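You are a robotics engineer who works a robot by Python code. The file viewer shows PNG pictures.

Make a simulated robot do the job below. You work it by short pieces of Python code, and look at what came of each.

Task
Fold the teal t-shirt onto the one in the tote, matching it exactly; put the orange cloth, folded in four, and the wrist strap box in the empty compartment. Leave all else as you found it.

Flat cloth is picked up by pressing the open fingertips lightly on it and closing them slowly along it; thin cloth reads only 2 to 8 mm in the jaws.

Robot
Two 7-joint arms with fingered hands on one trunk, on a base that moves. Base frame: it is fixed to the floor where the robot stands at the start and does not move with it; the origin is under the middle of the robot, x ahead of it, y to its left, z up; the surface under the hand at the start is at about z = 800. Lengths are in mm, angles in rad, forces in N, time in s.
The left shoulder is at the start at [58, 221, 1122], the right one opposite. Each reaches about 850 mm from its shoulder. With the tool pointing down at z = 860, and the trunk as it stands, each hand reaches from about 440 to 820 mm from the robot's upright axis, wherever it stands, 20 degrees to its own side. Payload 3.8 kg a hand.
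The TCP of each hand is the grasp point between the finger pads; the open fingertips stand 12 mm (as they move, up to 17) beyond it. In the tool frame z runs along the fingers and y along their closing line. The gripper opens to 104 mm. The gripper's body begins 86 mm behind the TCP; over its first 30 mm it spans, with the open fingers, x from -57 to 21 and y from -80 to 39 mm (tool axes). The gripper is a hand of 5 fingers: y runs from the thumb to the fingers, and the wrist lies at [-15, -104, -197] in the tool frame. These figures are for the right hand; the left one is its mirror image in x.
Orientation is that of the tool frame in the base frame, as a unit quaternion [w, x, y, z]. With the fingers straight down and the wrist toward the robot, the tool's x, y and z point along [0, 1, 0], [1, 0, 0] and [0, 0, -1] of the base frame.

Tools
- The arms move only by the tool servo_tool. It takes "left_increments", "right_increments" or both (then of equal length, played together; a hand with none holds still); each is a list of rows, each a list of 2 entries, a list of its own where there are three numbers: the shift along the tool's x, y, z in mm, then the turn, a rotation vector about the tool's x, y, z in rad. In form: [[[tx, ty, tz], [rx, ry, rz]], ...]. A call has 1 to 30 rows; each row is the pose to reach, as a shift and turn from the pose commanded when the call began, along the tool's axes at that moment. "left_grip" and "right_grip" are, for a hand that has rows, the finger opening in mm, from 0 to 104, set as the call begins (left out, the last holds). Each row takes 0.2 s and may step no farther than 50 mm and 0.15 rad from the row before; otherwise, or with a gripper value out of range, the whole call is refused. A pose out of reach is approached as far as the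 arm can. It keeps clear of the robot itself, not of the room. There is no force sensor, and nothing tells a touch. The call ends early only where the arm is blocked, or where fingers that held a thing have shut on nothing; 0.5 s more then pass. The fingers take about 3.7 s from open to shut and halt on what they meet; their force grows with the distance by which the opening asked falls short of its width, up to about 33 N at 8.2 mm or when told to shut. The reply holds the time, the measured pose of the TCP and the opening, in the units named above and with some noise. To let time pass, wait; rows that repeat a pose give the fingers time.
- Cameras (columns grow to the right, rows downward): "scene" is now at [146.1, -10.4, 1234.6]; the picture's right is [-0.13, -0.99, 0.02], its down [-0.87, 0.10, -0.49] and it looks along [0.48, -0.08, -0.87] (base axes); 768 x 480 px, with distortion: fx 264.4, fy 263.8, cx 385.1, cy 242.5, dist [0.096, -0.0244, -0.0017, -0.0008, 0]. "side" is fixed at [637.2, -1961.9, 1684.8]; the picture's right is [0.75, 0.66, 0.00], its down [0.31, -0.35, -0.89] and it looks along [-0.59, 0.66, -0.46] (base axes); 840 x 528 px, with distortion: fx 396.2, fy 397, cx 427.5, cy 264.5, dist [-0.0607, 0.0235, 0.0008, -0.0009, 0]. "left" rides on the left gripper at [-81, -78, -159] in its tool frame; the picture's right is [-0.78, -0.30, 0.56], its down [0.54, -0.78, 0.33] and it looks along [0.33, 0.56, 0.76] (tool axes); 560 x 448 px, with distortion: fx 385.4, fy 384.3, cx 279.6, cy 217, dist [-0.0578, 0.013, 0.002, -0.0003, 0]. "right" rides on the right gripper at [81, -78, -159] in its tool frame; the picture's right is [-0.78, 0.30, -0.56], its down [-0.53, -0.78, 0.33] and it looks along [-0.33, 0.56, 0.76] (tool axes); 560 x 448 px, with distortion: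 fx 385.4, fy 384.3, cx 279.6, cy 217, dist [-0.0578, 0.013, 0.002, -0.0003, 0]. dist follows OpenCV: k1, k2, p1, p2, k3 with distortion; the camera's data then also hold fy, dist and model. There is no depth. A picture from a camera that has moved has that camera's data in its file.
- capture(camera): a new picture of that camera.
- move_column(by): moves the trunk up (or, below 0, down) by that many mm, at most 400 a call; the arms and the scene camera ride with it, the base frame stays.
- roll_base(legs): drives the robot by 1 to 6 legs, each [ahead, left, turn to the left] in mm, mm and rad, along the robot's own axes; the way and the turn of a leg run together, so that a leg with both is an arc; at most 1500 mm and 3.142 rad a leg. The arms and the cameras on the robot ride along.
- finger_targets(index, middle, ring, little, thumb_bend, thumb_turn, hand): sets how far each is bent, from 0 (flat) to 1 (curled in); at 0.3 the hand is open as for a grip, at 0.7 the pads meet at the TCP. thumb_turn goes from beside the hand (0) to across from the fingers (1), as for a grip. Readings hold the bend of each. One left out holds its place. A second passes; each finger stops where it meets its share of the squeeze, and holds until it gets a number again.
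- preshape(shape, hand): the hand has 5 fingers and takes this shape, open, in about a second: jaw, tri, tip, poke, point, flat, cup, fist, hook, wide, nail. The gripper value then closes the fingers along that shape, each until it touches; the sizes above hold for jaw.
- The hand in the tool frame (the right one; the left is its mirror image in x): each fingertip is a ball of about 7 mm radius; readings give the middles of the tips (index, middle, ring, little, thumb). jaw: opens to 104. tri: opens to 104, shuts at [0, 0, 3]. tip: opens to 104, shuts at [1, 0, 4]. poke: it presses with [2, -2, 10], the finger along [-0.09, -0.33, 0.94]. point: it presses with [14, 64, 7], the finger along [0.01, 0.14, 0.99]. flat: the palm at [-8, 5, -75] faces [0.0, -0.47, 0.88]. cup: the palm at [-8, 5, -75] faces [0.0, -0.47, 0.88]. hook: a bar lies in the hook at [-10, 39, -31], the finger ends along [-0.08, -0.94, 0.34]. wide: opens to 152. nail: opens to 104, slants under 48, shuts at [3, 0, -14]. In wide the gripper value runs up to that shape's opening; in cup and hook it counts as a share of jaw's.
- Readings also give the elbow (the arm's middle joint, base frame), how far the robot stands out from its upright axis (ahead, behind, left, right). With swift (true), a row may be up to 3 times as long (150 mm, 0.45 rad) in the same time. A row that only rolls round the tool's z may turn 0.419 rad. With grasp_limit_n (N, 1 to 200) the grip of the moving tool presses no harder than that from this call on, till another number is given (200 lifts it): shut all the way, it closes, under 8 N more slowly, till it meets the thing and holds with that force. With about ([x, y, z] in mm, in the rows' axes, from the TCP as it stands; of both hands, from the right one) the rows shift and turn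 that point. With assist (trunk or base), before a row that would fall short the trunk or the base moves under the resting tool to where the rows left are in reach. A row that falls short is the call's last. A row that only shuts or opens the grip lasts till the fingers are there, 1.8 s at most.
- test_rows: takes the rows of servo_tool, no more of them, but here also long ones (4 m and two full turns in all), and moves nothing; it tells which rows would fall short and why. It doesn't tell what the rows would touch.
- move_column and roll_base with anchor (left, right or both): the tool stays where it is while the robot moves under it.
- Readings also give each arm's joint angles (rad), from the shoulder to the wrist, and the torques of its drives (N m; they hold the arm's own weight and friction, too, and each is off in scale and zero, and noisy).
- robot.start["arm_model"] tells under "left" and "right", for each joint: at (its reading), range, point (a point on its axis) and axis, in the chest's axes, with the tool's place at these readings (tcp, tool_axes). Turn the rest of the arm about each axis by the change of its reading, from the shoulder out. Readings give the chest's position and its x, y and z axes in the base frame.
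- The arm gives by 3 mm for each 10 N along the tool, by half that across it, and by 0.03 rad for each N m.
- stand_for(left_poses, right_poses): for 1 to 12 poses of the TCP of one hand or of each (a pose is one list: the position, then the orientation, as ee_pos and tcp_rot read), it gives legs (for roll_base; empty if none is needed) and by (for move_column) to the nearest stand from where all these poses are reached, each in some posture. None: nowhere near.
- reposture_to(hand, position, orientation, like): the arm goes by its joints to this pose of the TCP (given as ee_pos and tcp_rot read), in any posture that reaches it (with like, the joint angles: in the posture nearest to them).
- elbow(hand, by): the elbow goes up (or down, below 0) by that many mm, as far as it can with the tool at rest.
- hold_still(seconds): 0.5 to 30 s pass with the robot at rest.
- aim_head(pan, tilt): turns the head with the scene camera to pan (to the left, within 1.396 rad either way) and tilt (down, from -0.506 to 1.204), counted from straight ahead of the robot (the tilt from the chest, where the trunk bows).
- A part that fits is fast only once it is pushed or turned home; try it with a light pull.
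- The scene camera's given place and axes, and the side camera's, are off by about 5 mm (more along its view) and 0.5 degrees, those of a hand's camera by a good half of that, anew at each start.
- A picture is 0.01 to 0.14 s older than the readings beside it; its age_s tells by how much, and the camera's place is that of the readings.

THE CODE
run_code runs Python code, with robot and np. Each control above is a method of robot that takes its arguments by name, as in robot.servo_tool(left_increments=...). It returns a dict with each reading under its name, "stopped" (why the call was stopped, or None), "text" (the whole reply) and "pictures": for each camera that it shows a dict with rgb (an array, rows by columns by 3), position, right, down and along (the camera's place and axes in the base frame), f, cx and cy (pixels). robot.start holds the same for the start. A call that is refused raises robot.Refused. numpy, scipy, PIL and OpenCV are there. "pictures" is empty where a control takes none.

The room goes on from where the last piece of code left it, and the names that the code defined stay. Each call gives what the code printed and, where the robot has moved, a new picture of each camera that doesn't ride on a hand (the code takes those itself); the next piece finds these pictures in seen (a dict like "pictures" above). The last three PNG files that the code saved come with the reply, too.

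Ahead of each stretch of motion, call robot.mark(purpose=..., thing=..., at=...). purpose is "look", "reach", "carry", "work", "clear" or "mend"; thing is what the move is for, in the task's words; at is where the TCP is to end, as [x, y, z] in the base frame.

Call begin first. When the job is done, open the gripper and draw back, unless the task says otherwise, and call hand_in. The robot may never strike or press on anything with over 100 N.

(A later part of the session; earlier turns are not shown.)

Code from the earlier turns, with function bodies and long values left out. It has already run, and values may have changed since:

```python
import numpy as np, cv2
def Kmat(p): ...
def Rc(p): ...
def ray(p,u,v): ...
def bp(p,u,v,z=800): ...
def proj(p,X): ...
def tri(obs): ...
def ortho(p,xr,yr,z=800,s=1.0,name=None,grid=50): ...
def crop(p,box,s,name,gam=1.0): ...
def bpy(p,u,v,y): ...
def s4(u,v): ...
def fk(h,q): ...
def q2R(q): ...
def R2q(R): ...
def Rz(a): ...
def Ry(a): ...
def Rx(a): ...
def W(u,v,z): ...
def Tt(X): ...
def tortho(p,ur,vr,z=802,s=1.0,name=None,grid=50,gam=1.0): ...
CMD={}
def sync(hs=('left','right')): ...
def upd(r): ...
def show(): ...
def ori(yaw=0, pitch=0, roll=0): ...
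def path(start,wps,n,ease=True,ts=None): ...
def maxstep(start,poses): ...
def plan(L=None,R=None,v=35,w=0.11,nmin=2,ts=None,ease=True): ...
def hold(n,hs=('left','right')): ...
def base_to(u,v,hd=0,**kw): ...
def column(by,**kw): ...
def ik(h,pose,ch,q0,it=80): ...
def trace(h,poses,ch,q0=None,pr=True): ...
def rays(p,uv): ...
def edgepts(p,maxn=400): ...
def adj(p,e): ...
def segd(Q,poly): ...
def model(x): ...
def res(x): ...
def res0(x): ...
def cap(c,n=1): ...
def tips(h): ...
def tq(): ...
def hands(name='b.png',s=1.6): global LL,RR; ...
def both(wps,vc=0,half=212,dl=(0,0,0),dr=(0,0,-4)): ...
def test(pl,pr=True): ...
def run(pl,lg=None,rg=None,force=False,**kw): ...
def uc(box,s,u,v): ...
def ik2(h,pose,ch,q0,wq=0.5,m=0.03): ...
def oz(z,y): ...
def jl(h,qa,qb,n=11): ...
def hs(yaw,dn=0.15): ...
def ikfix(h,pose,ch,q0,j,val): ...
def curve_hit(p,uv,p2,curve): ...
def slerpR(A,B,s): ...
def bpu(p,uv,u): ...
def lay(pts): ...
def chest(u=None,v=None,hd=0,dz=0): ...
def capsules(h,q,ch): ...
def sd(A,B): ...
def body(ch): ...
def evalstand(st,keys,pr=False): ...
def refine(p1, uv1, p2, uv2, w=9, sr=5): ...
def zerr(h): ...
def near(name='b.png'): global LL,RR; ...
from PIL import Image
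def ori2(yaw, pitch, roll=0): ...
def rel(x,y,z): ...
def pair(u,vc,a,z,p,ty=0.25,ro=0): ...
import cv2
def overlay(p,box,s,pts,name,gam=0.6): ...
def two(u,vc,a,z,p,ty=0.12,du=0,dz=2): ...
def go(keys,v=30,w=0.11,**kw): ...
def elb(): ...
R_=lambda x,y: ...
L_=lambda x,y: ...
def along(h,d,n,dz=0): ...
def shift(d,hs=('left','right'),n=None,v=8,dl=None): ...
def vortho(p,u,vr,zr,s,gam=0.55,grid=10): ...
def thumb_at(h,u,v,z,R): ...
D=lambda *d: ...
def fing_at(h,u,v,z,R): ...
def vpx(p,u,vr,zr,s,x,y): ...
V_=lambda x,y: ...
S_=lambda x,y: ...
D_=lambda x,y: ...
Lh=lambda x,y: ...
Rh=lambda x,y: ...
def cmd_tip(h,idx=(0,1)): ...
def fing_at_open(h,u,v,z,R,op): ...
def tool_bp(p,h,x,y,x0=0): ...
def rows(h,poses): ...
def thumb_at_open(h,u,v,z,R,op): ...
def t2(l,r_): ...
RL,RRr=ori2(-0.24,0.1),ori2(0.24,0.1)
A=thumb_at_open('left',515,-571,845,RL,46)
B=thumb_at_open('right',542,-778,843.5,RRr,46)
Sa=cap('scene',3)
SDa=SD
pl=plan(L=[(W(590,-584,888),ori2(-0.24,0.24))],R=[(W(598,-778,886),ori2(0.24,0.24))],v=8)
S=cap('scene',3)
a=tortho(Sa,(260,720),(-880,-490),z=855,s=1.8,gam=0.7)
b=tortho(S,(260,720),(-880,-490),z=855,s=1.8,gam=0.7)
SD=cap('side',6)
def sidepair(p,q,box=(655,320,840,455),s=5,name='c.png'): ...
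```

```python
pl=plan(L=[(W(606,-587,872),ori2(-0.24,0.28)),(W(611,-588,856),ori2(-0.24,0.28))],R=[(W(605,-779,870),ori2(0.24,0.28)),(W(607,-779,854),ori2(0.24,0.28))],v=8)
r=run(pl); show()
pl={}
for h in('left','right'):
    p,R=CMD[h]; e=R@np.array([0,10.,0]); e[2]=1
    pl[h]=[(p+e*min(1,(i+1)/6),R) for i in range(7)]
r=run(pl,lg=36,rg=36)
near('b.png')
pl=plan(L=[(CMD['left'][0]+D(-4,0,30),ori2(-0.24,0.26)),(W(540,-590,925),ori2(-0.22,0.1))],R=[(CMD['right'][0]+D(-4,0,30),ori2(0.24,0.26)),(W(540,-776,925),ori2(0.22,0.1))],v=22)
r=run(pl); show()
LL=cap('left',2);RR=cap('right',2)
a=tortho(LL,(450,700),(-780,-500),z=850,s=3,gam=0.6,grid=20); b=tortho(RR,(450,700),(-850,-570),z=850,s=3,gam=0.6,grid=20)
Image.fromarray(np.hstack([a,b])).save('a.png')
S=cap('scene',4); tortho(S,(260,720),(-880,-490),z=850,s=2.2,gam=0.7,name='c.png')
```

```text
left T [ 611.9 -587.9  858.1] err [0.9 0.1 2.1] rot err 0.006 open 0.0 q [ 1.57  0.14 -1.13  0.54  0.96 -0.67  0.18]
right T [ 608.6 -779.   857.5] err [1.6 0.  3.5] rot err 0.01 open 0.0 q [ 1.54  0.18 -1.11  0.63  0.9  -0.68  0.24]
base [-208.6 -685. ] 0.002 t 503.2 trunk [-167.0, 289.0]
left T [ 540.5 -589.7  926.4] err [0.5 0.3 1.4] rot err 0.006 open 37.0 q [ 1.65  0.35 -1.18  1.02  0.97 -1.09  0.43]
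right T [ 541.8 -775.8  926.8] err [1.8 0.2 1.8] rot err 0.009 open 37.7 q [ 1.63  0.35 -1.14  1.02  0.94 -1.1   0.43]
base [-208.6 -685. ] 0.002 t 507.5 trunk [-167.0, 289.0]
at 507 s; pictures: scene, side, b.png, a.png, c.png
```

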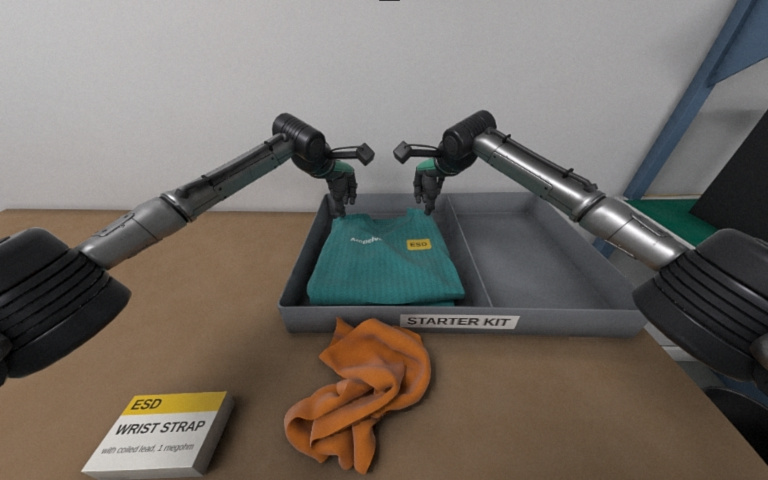

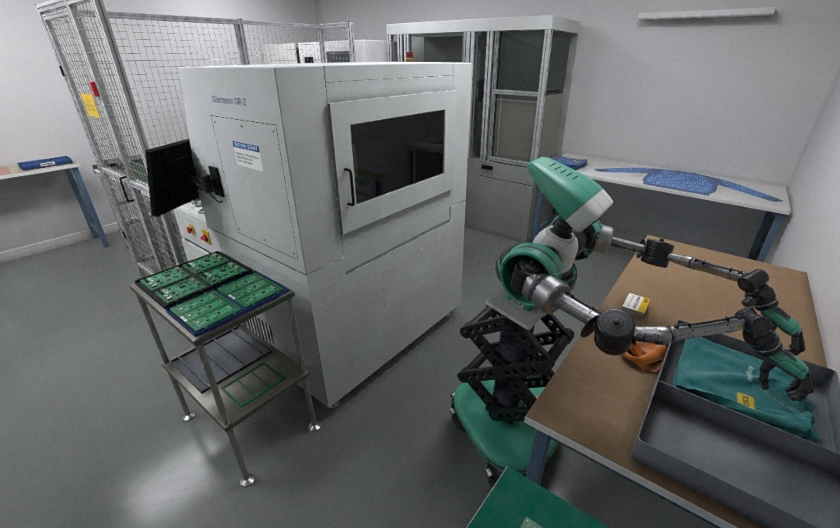

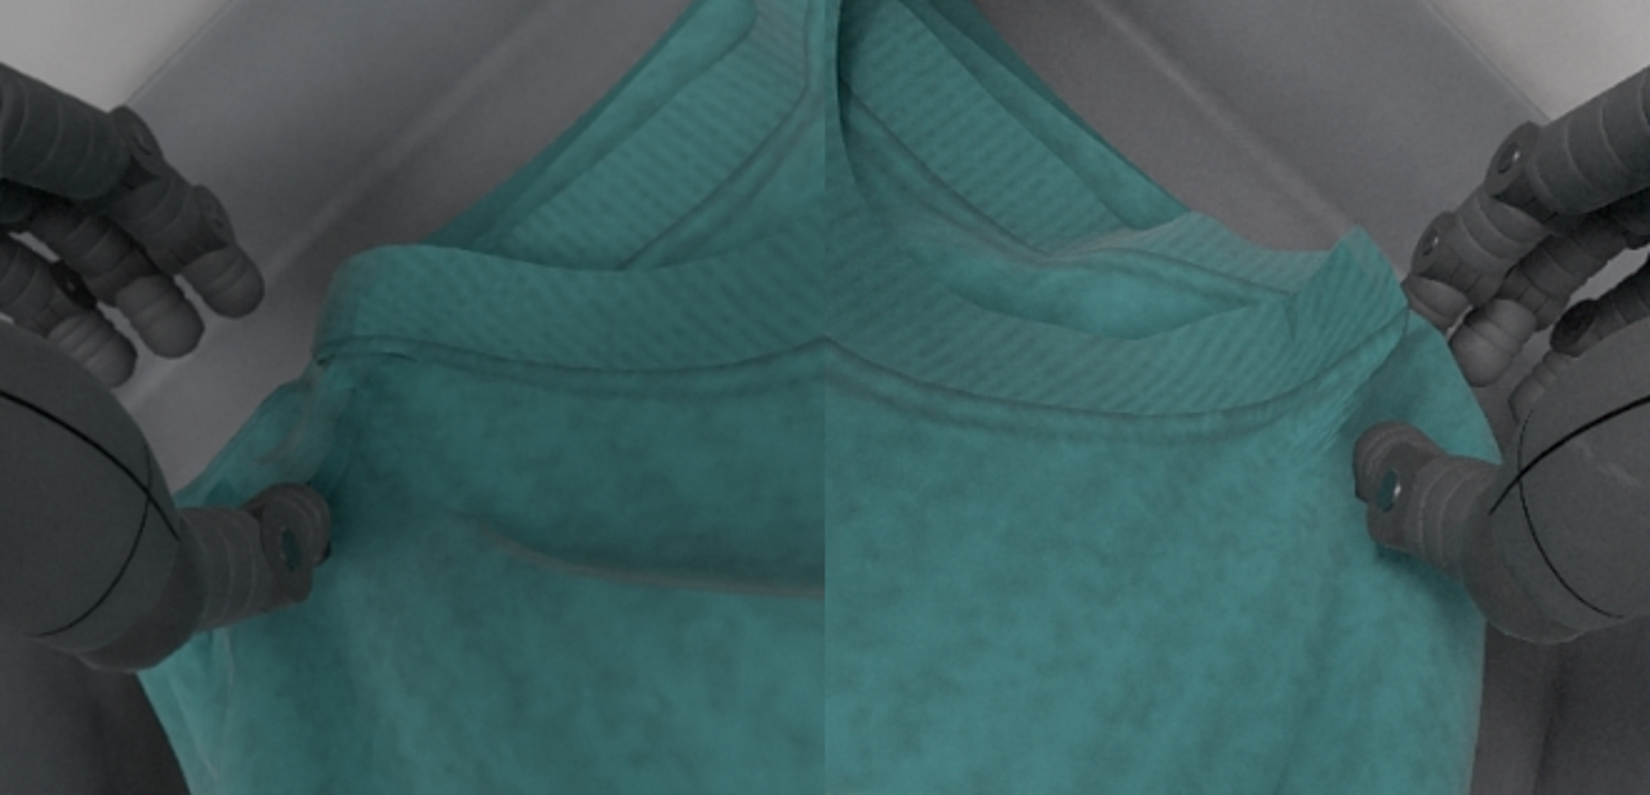

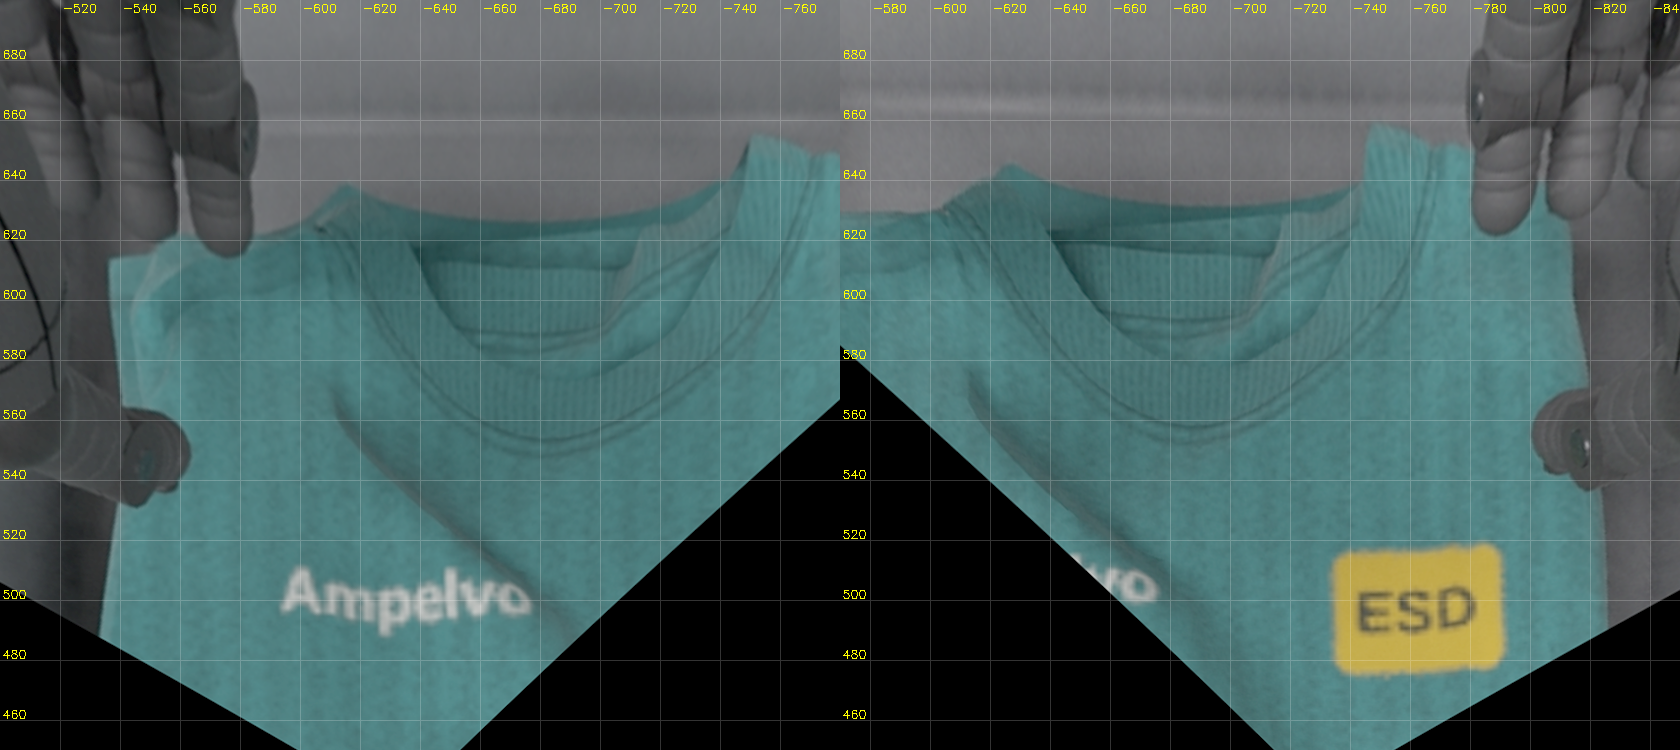

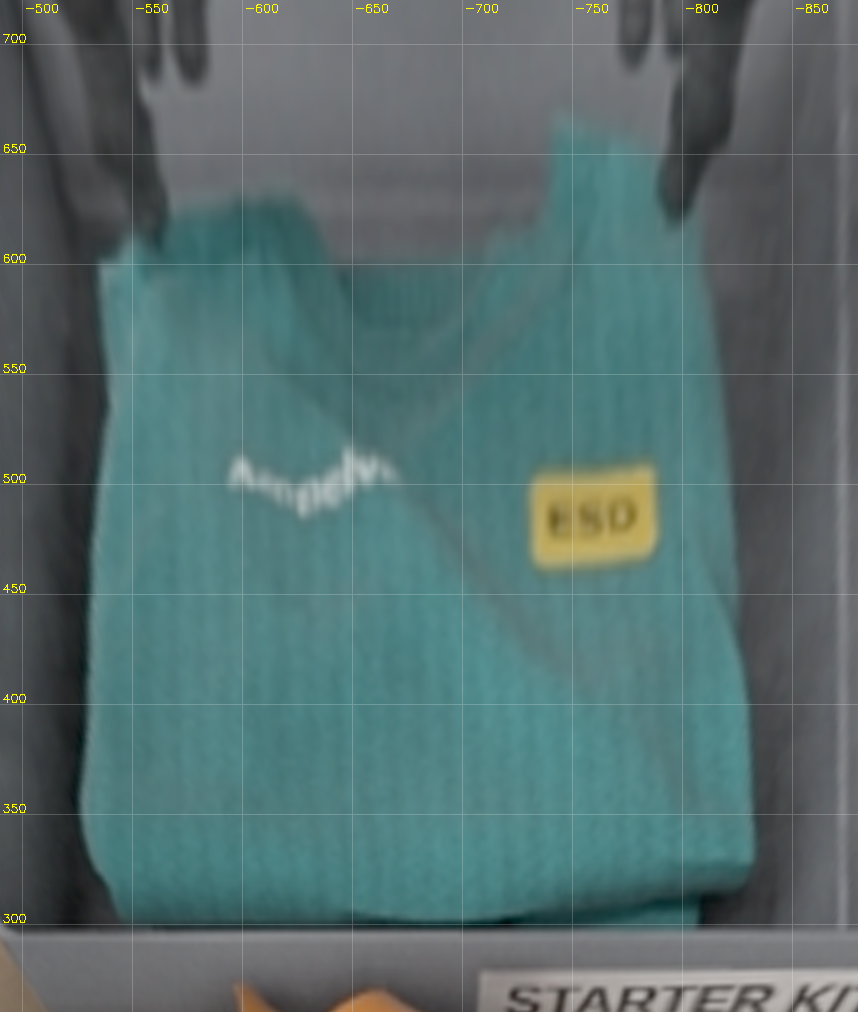

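```python
robot.mark(purpose="work",thing="teal t-shirt",at=[float(x) for x in W(335,-682,853)])
Rl,Rr=ori2(-0.17,-0.08),ori2(0.17,-0.08)
a0=fing_at('left',372,-585,845.5,Rl); b0=fing_at('right',380,-779,843.5,Rr)
pl=plan(L=[(a0[0]+D(30,0,58),Rl),(a0[0]+D(2,0,28),Rl),a0],R=[(b0[0]+D(30,0,58),Rr),(b0[0]+D(2,0,28),Rr),b0],v=26)
r=run(pl); show(); elb()
r=run(plan(L=[(a0[0]+D(-12,0,0),Rl)],R=[(b0[0]+D(-17,0,0),Rr)],v=5)); show()
LL=cap('left',2);RR=cap('right',2)
a=tortho(LL,(260,700),(-800,-500),z=842,s=2,gam=0.6); b=tortho(RR,(260,700),(-860,-560),z=842,s=2,gam=0.6)
Image.fromarray(np.hstack([a,b])).save('a.png')
S=cap('scene',4); tortho(S,(260,720),(-880,-490),z=848,s=2.2,gam=0.7,name='c.png')
```

```text
left T [ 348.7 -583.7  853. ] err [1.5 0.1 1.7] rot err 0.006 open 37.0 q [ 1.44  0.75 -1.24  1.88  0.91 -1.38  0.91]
right T [ 357.7 -779.8  851.2] err [2.1 0.8 2.3] rot err 0.01 open 36.3 q [ 1.39  0.72 -1.18  1.84  0.87 -1.39  0.88]
base [-208.6 -685. ] 0.002 t 511.1 trunk [-167.0, 289.0]
elbows [  81. -284. 1012.] [   84. -1076.  1001.]
left T [ 336.3 -583.4  852.5] err [1.1 0.4 1.2] rot err 0.006 open 36.3 q [ 1.43  0.77 -1.24  1.93  0.9  -1.39  0.93]
right T [ 340.5 -779.4  851.1] err [1.9 1.2 2.2] rot err 0.012 open 37.0 q [ 1.4   0.75 -1.2   1.92  0.88 -1.4   0.92]
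base [-208.6 -685. ] 0.002 t 513.0 trunk [-167.0, 289.0]
at 513 s; pictures: scene, side, a.png, c.png
```

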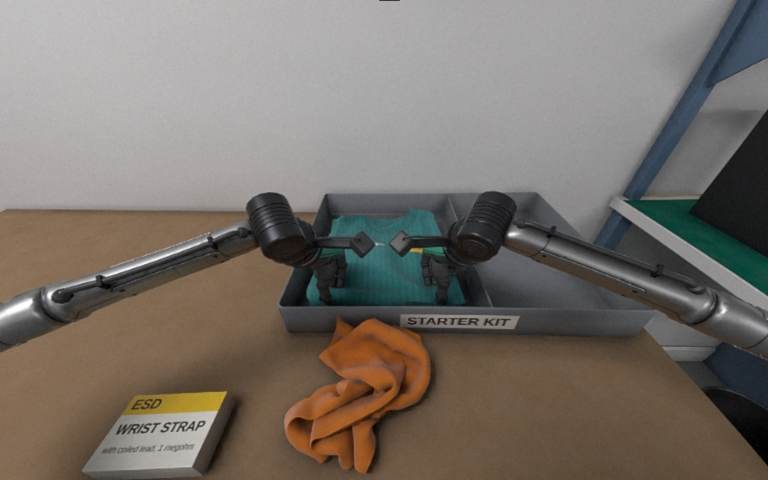

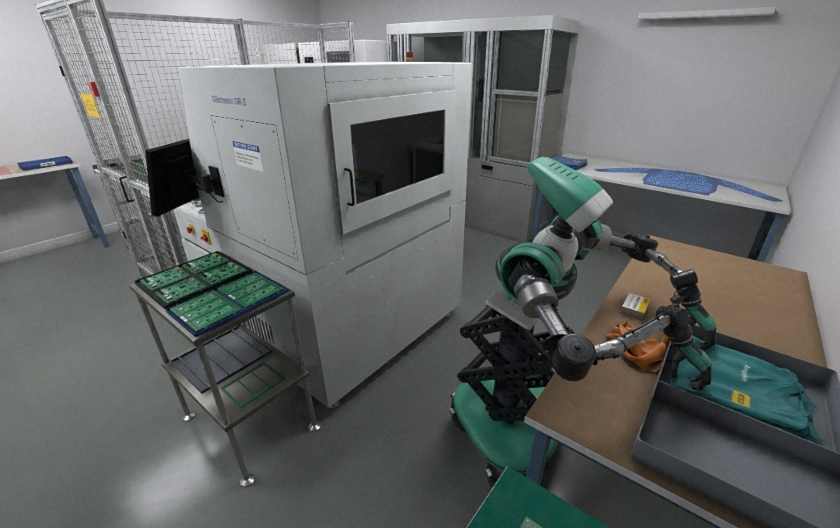

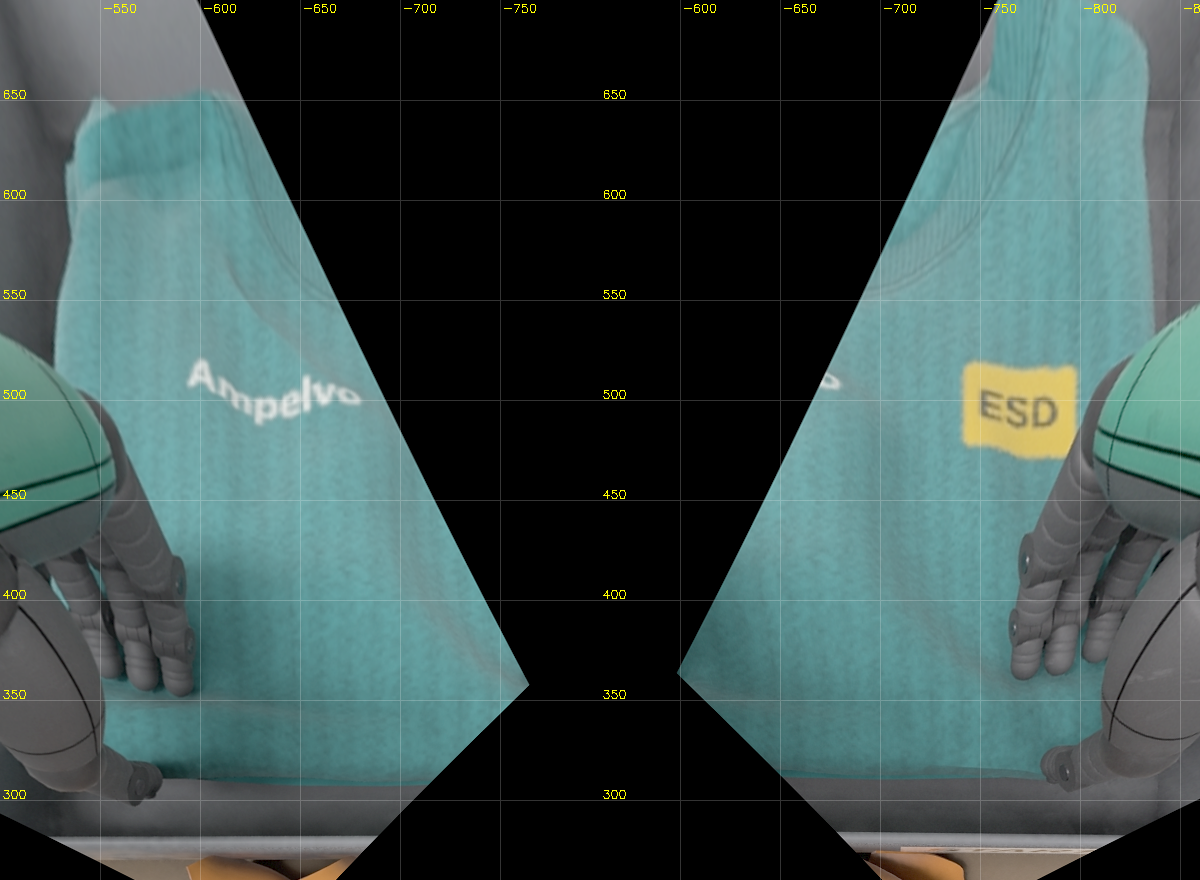

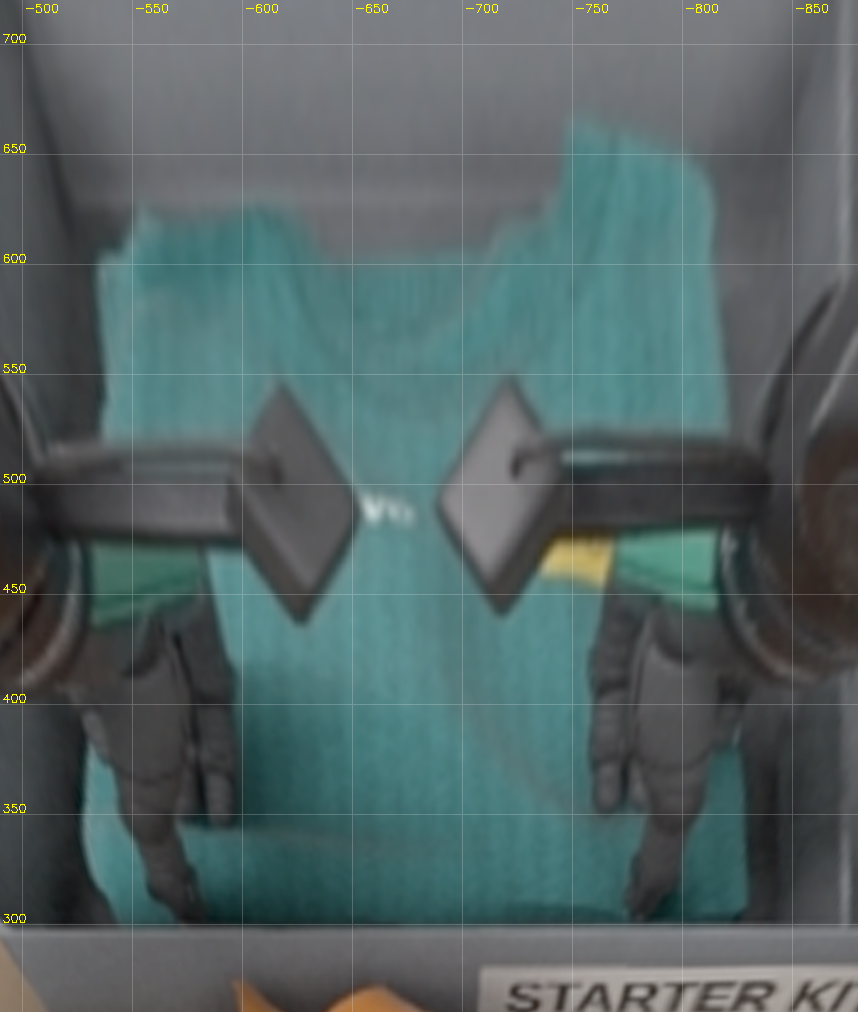

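```python
S=cap('scene',8); SD=cap('side',8)
crop(S,(270,305,450,480),7,'a.png',0.8)
crop(SD,(595,305,685,385),12,'b.png',0.7)
tortho(S,(40,320),(-800,-520),z=820,s=4,name='c.png',gam=0.8,grid=20)
print(Tt(S['position']))
```

```text
[ -23.79069011 -687.04479691 1230.44285254]
at 513 s; pictures: a.png, b.png, c.png
```

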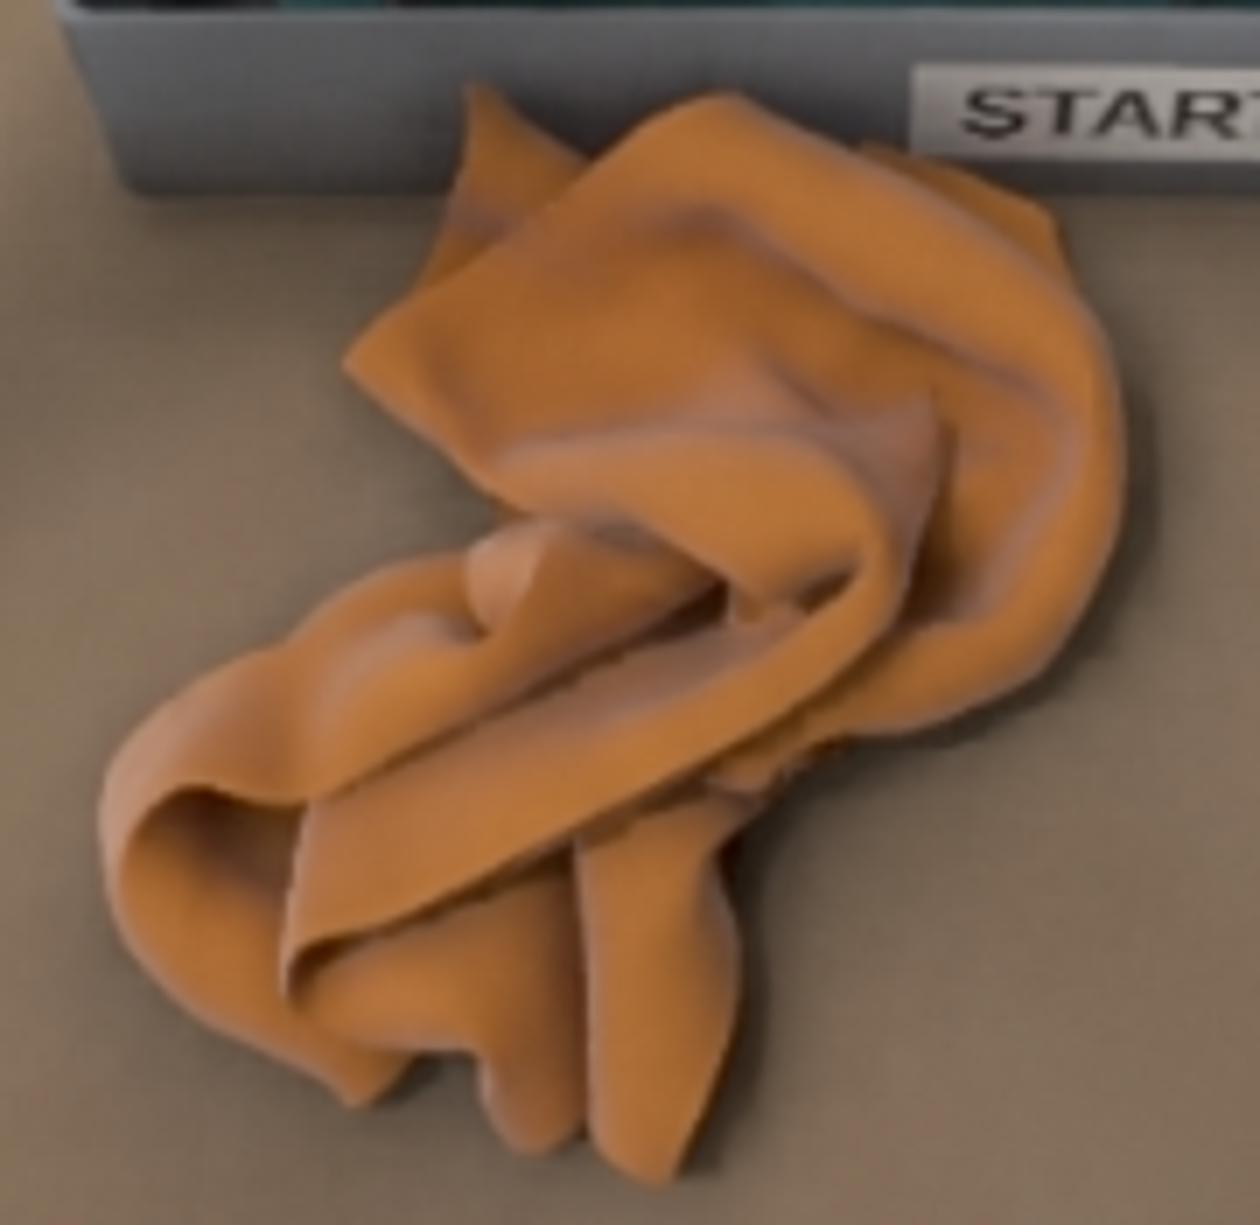

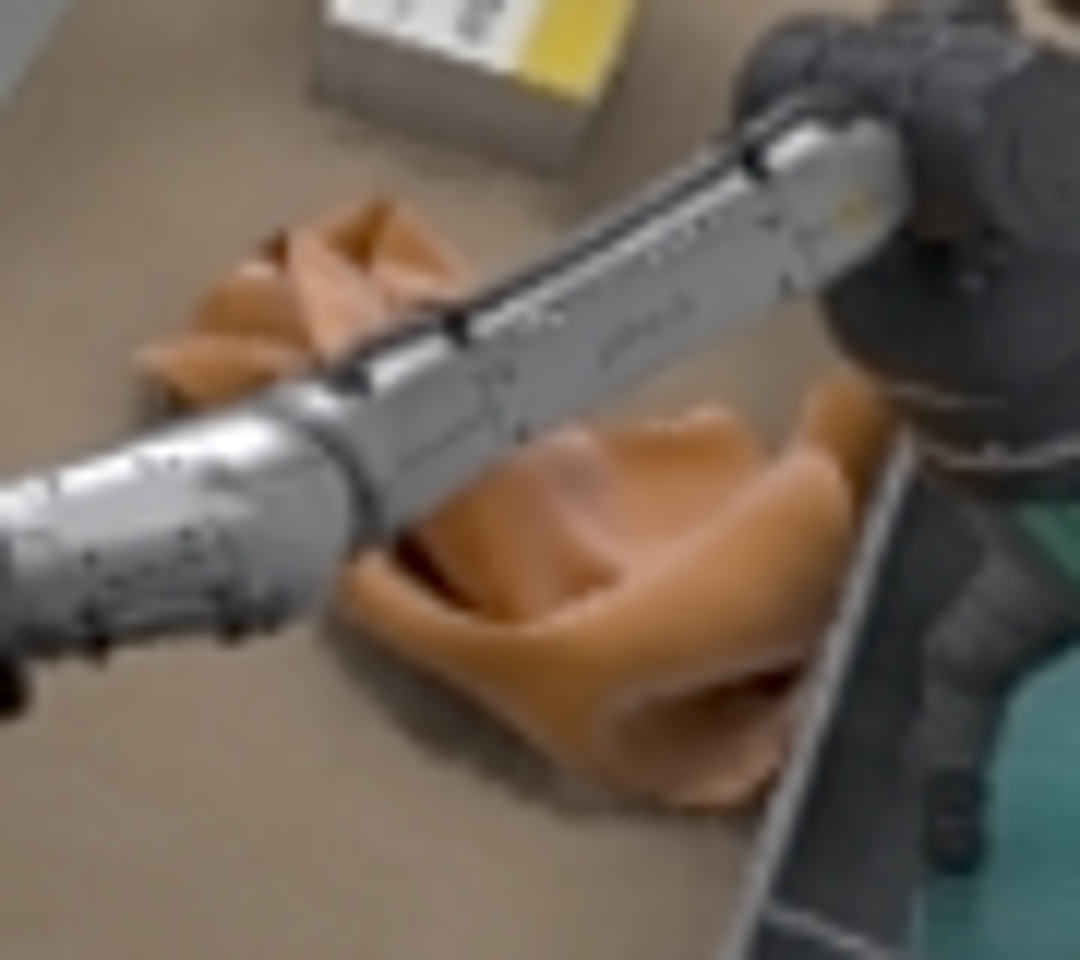

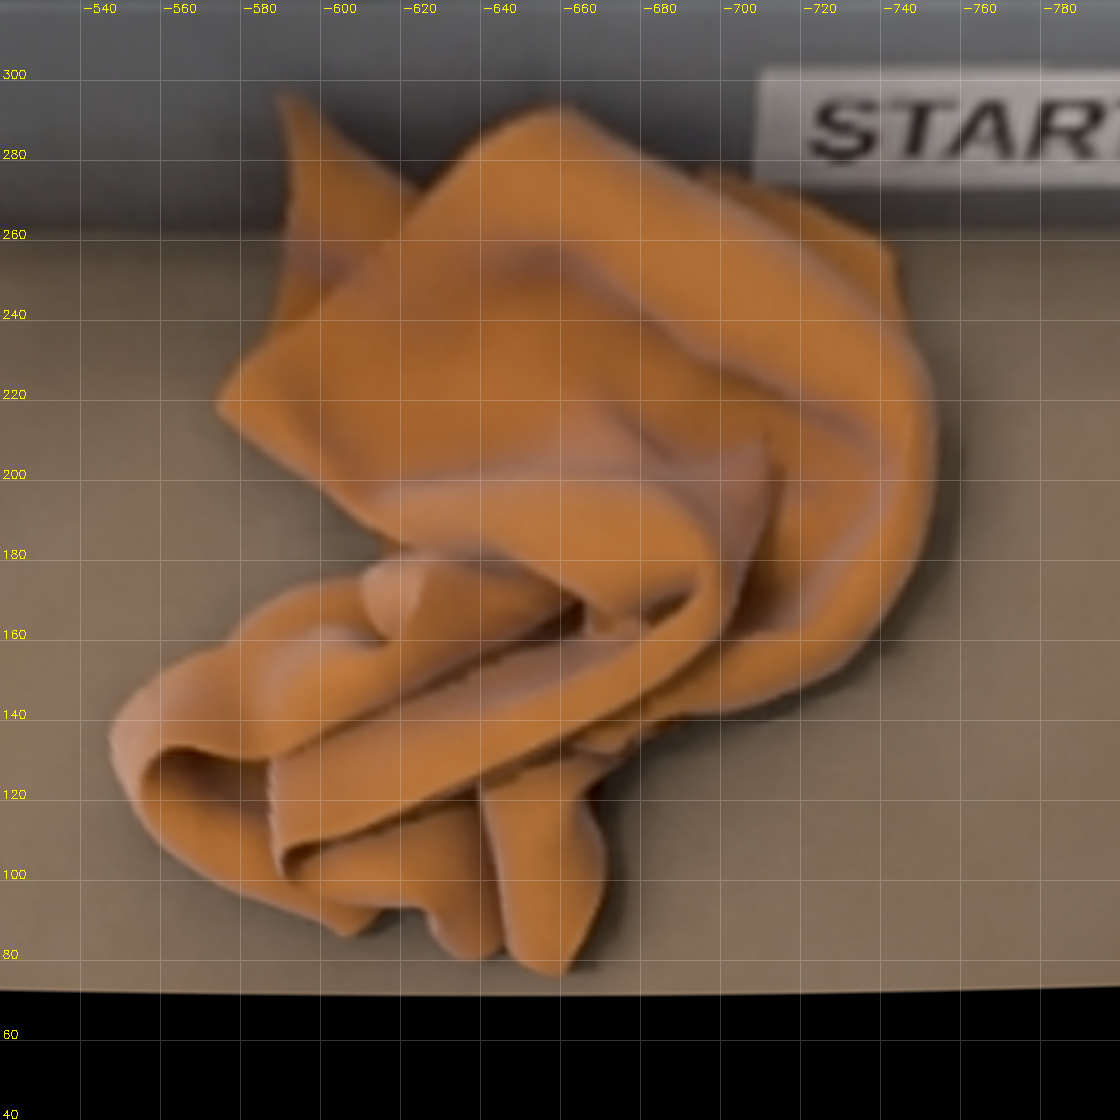

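```python
robot.mark(purpose="clear",thing="teal t-shirt",at=[float(x) for x in W(335,-682,940)])
pl=plan(L=[(CMD['left'][0]+D(2,0,30),ori2(-0.17,-0.05)),(W(330,-560,945),ori2(-0.35,0.15))],R=[(CMD['right'][0]+D(2,0,30),ori2(0.17,-0.05)),(W(310,-790,945),ori2(0.15,0.15))],v=25)
r=run(pl,lg=44,rg=44)
S1=cap('scene',4); tortho(S1,(260,720),(-880,-490),z=850,s=2.2,gam=0.7,name='c.png')
robot.mark(purpose="reach",thing="orange cloth",at=[float(x) for x in W(215,-580,830)])
r=base_to(-410,-610,0); show(); elb()
hands('b.png')
S=cap('scene',6); tortho(S,(40,320),(-800,-520),z=820,s=4,name='a.png',gam=0.8,grid=20)
```

```text
left T [ 128.3 -487.8  945.9] err [0. 0. 0.] rot err 0.0 open 44.8 q [ 1.48  0.98 -1.1   2.12  1.   -1.25  0.75]
right T [ 108.4 -716.6  946.1] err [0. 0. 0.] rot err 0.0 open 44.8 q [ 1.48  0.89 -1.1   2.21  0.83 -1.47  1.05]
base [-416.6 -609.7] -0.003 t 517.5 trunk [-167.0, 289.0]
elbows [-164. -162. 1039.] [ -145. -1042.  1032.]
at 518 s; pictures: scene, side, c.png, b.png, a.png
```

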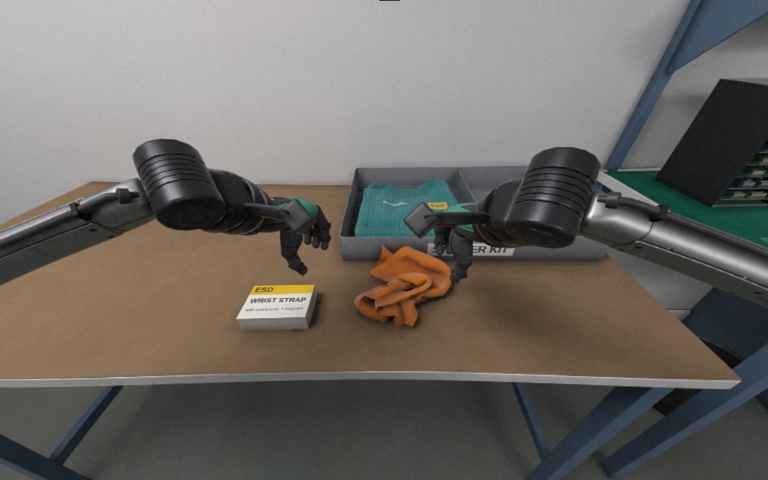

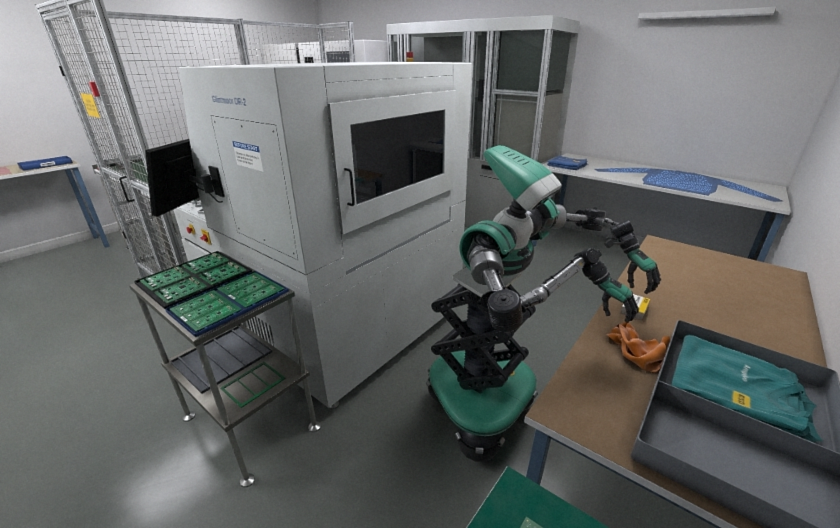

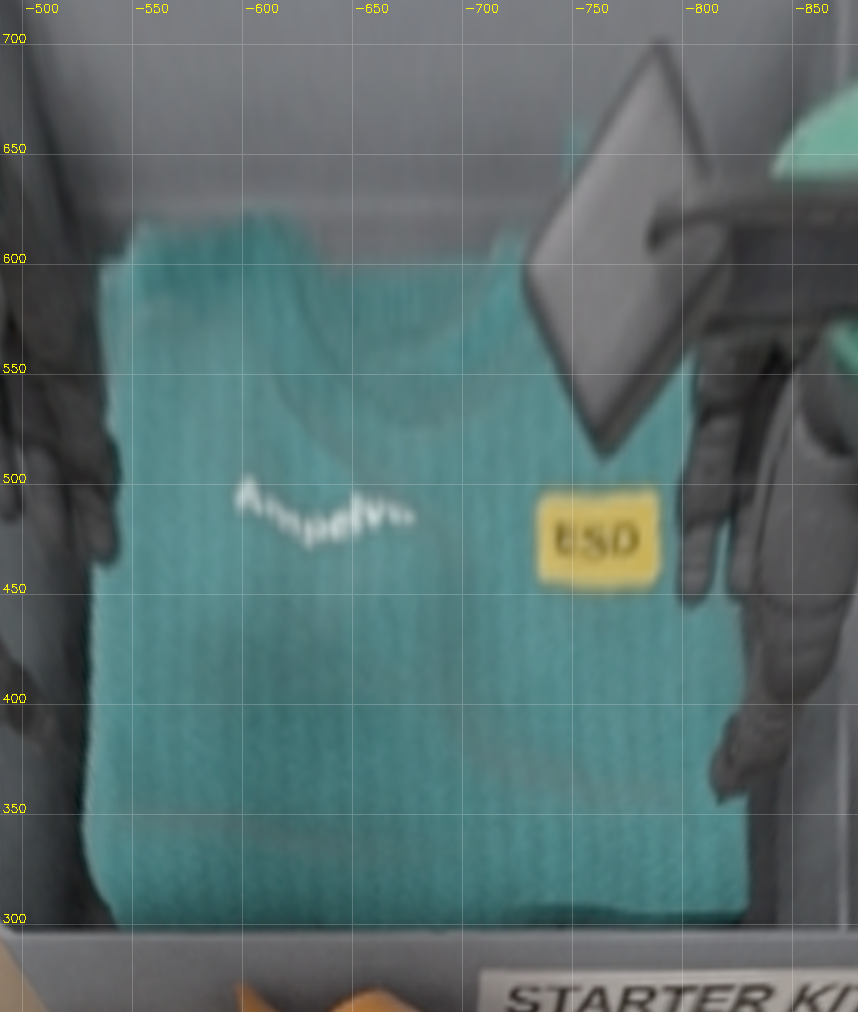

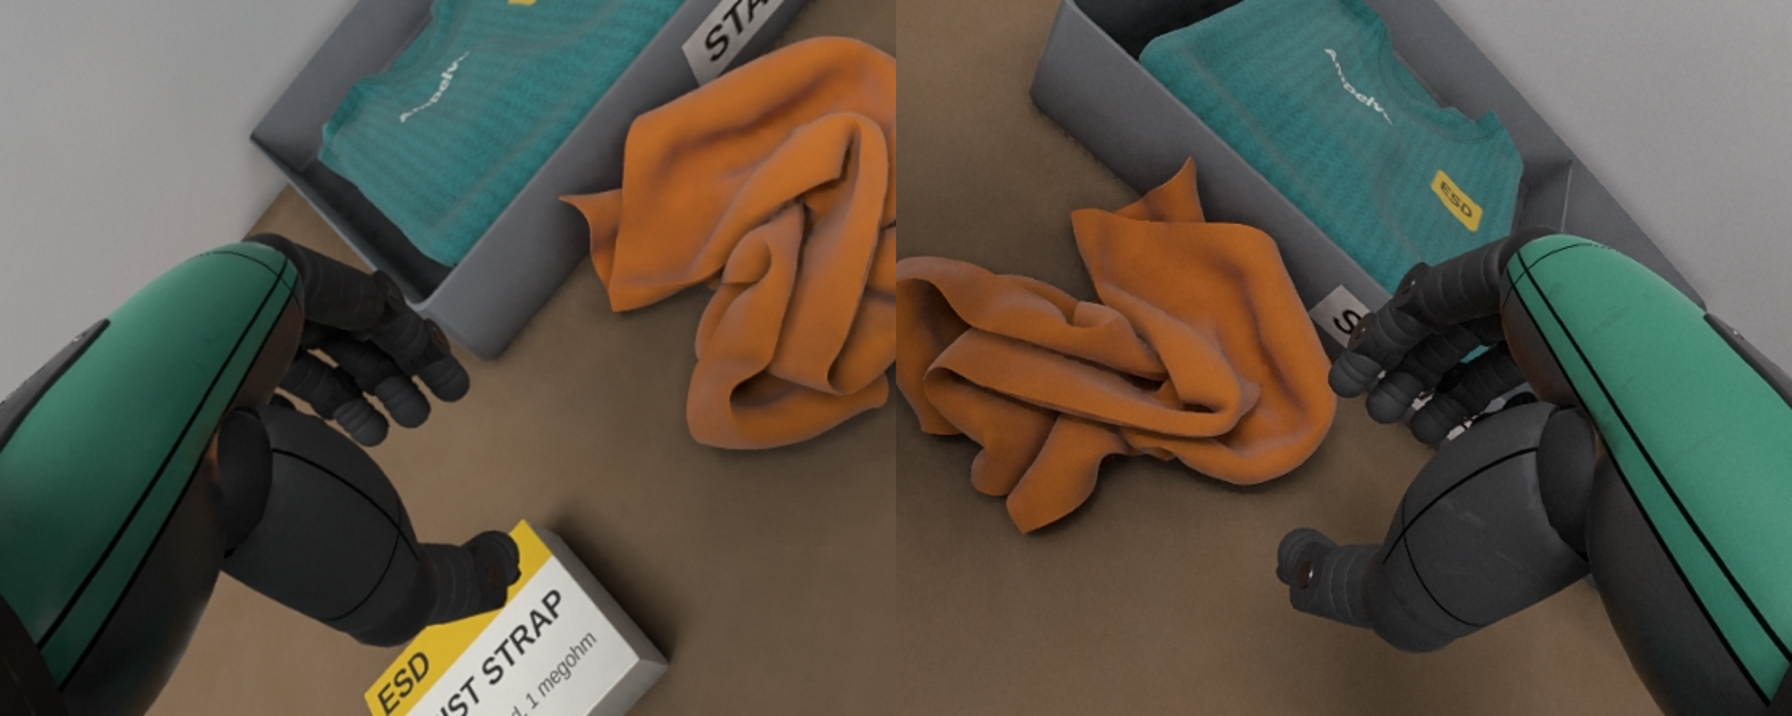

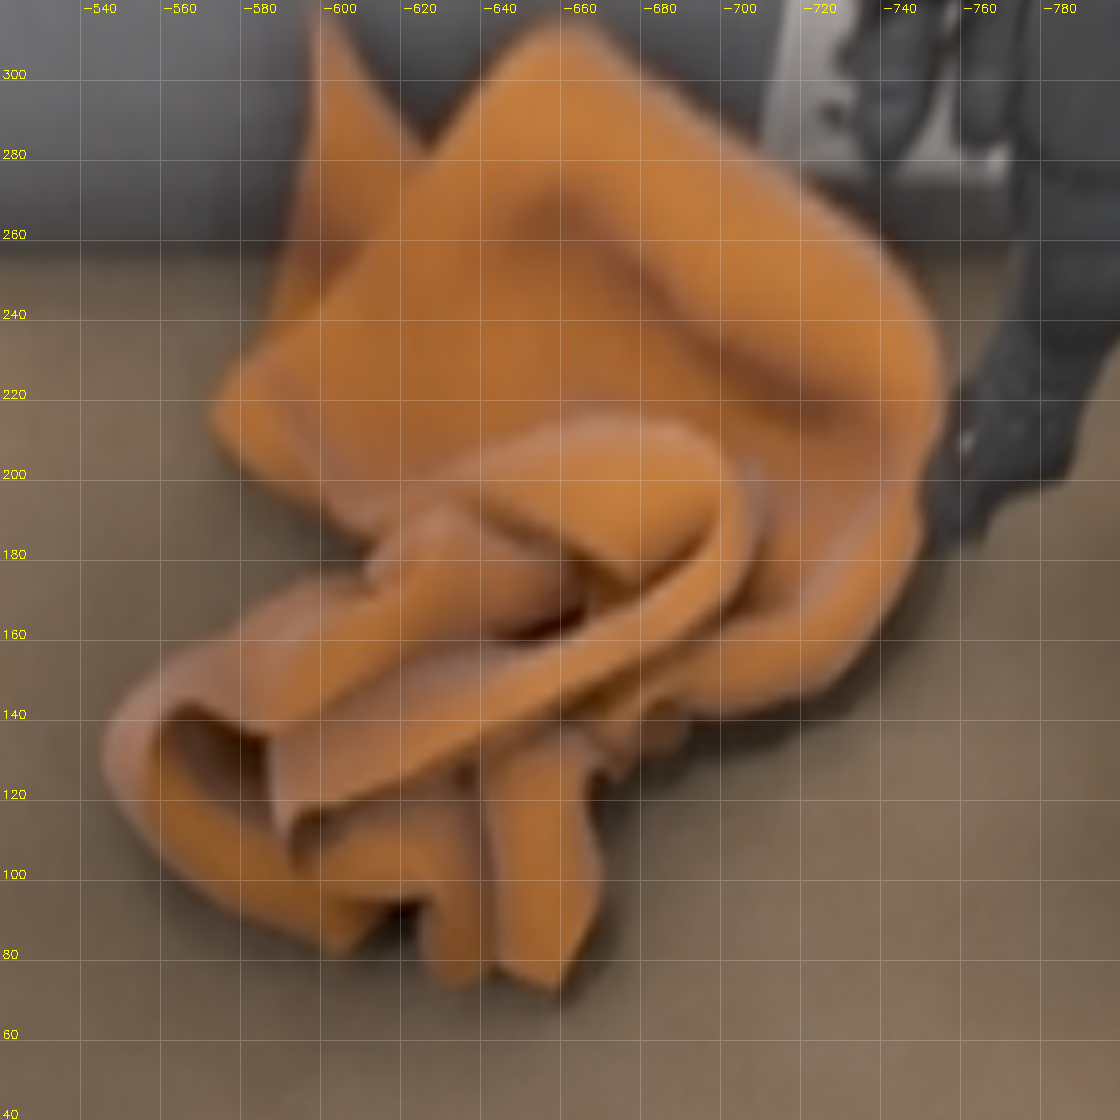

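```python
LL=cap('left',6); RR=cap('right',6)
def enh(p,box,s,name):
    a=p['rgb'].astype(np.float32)[...,0]
    a=cv2.resize(a[box[1]:box[3],box[0]:box[2]],None,fx=s,fy=s,interpolation=cv2.INTER_CUBIC)
    l=np.log(np.maximum(a,5)); d=l-cv2.GaussianBlur(l,(0,0),s*6)
    im=np.clip(128+d*330+(l-l.mean())*60,0,255).astype(np.uint8); Image.fromarray(im).save(name)
crop(LL,(335,10,560,295),4.5,'a.png',0.6); crop(RR,(0,85,290,345),4.8,'b.png',0.6); enh(RR,(0,85,290,345),4.8,'c.png')
```

```text
at 518 s; pictures: a.png, b.png, c.png
```

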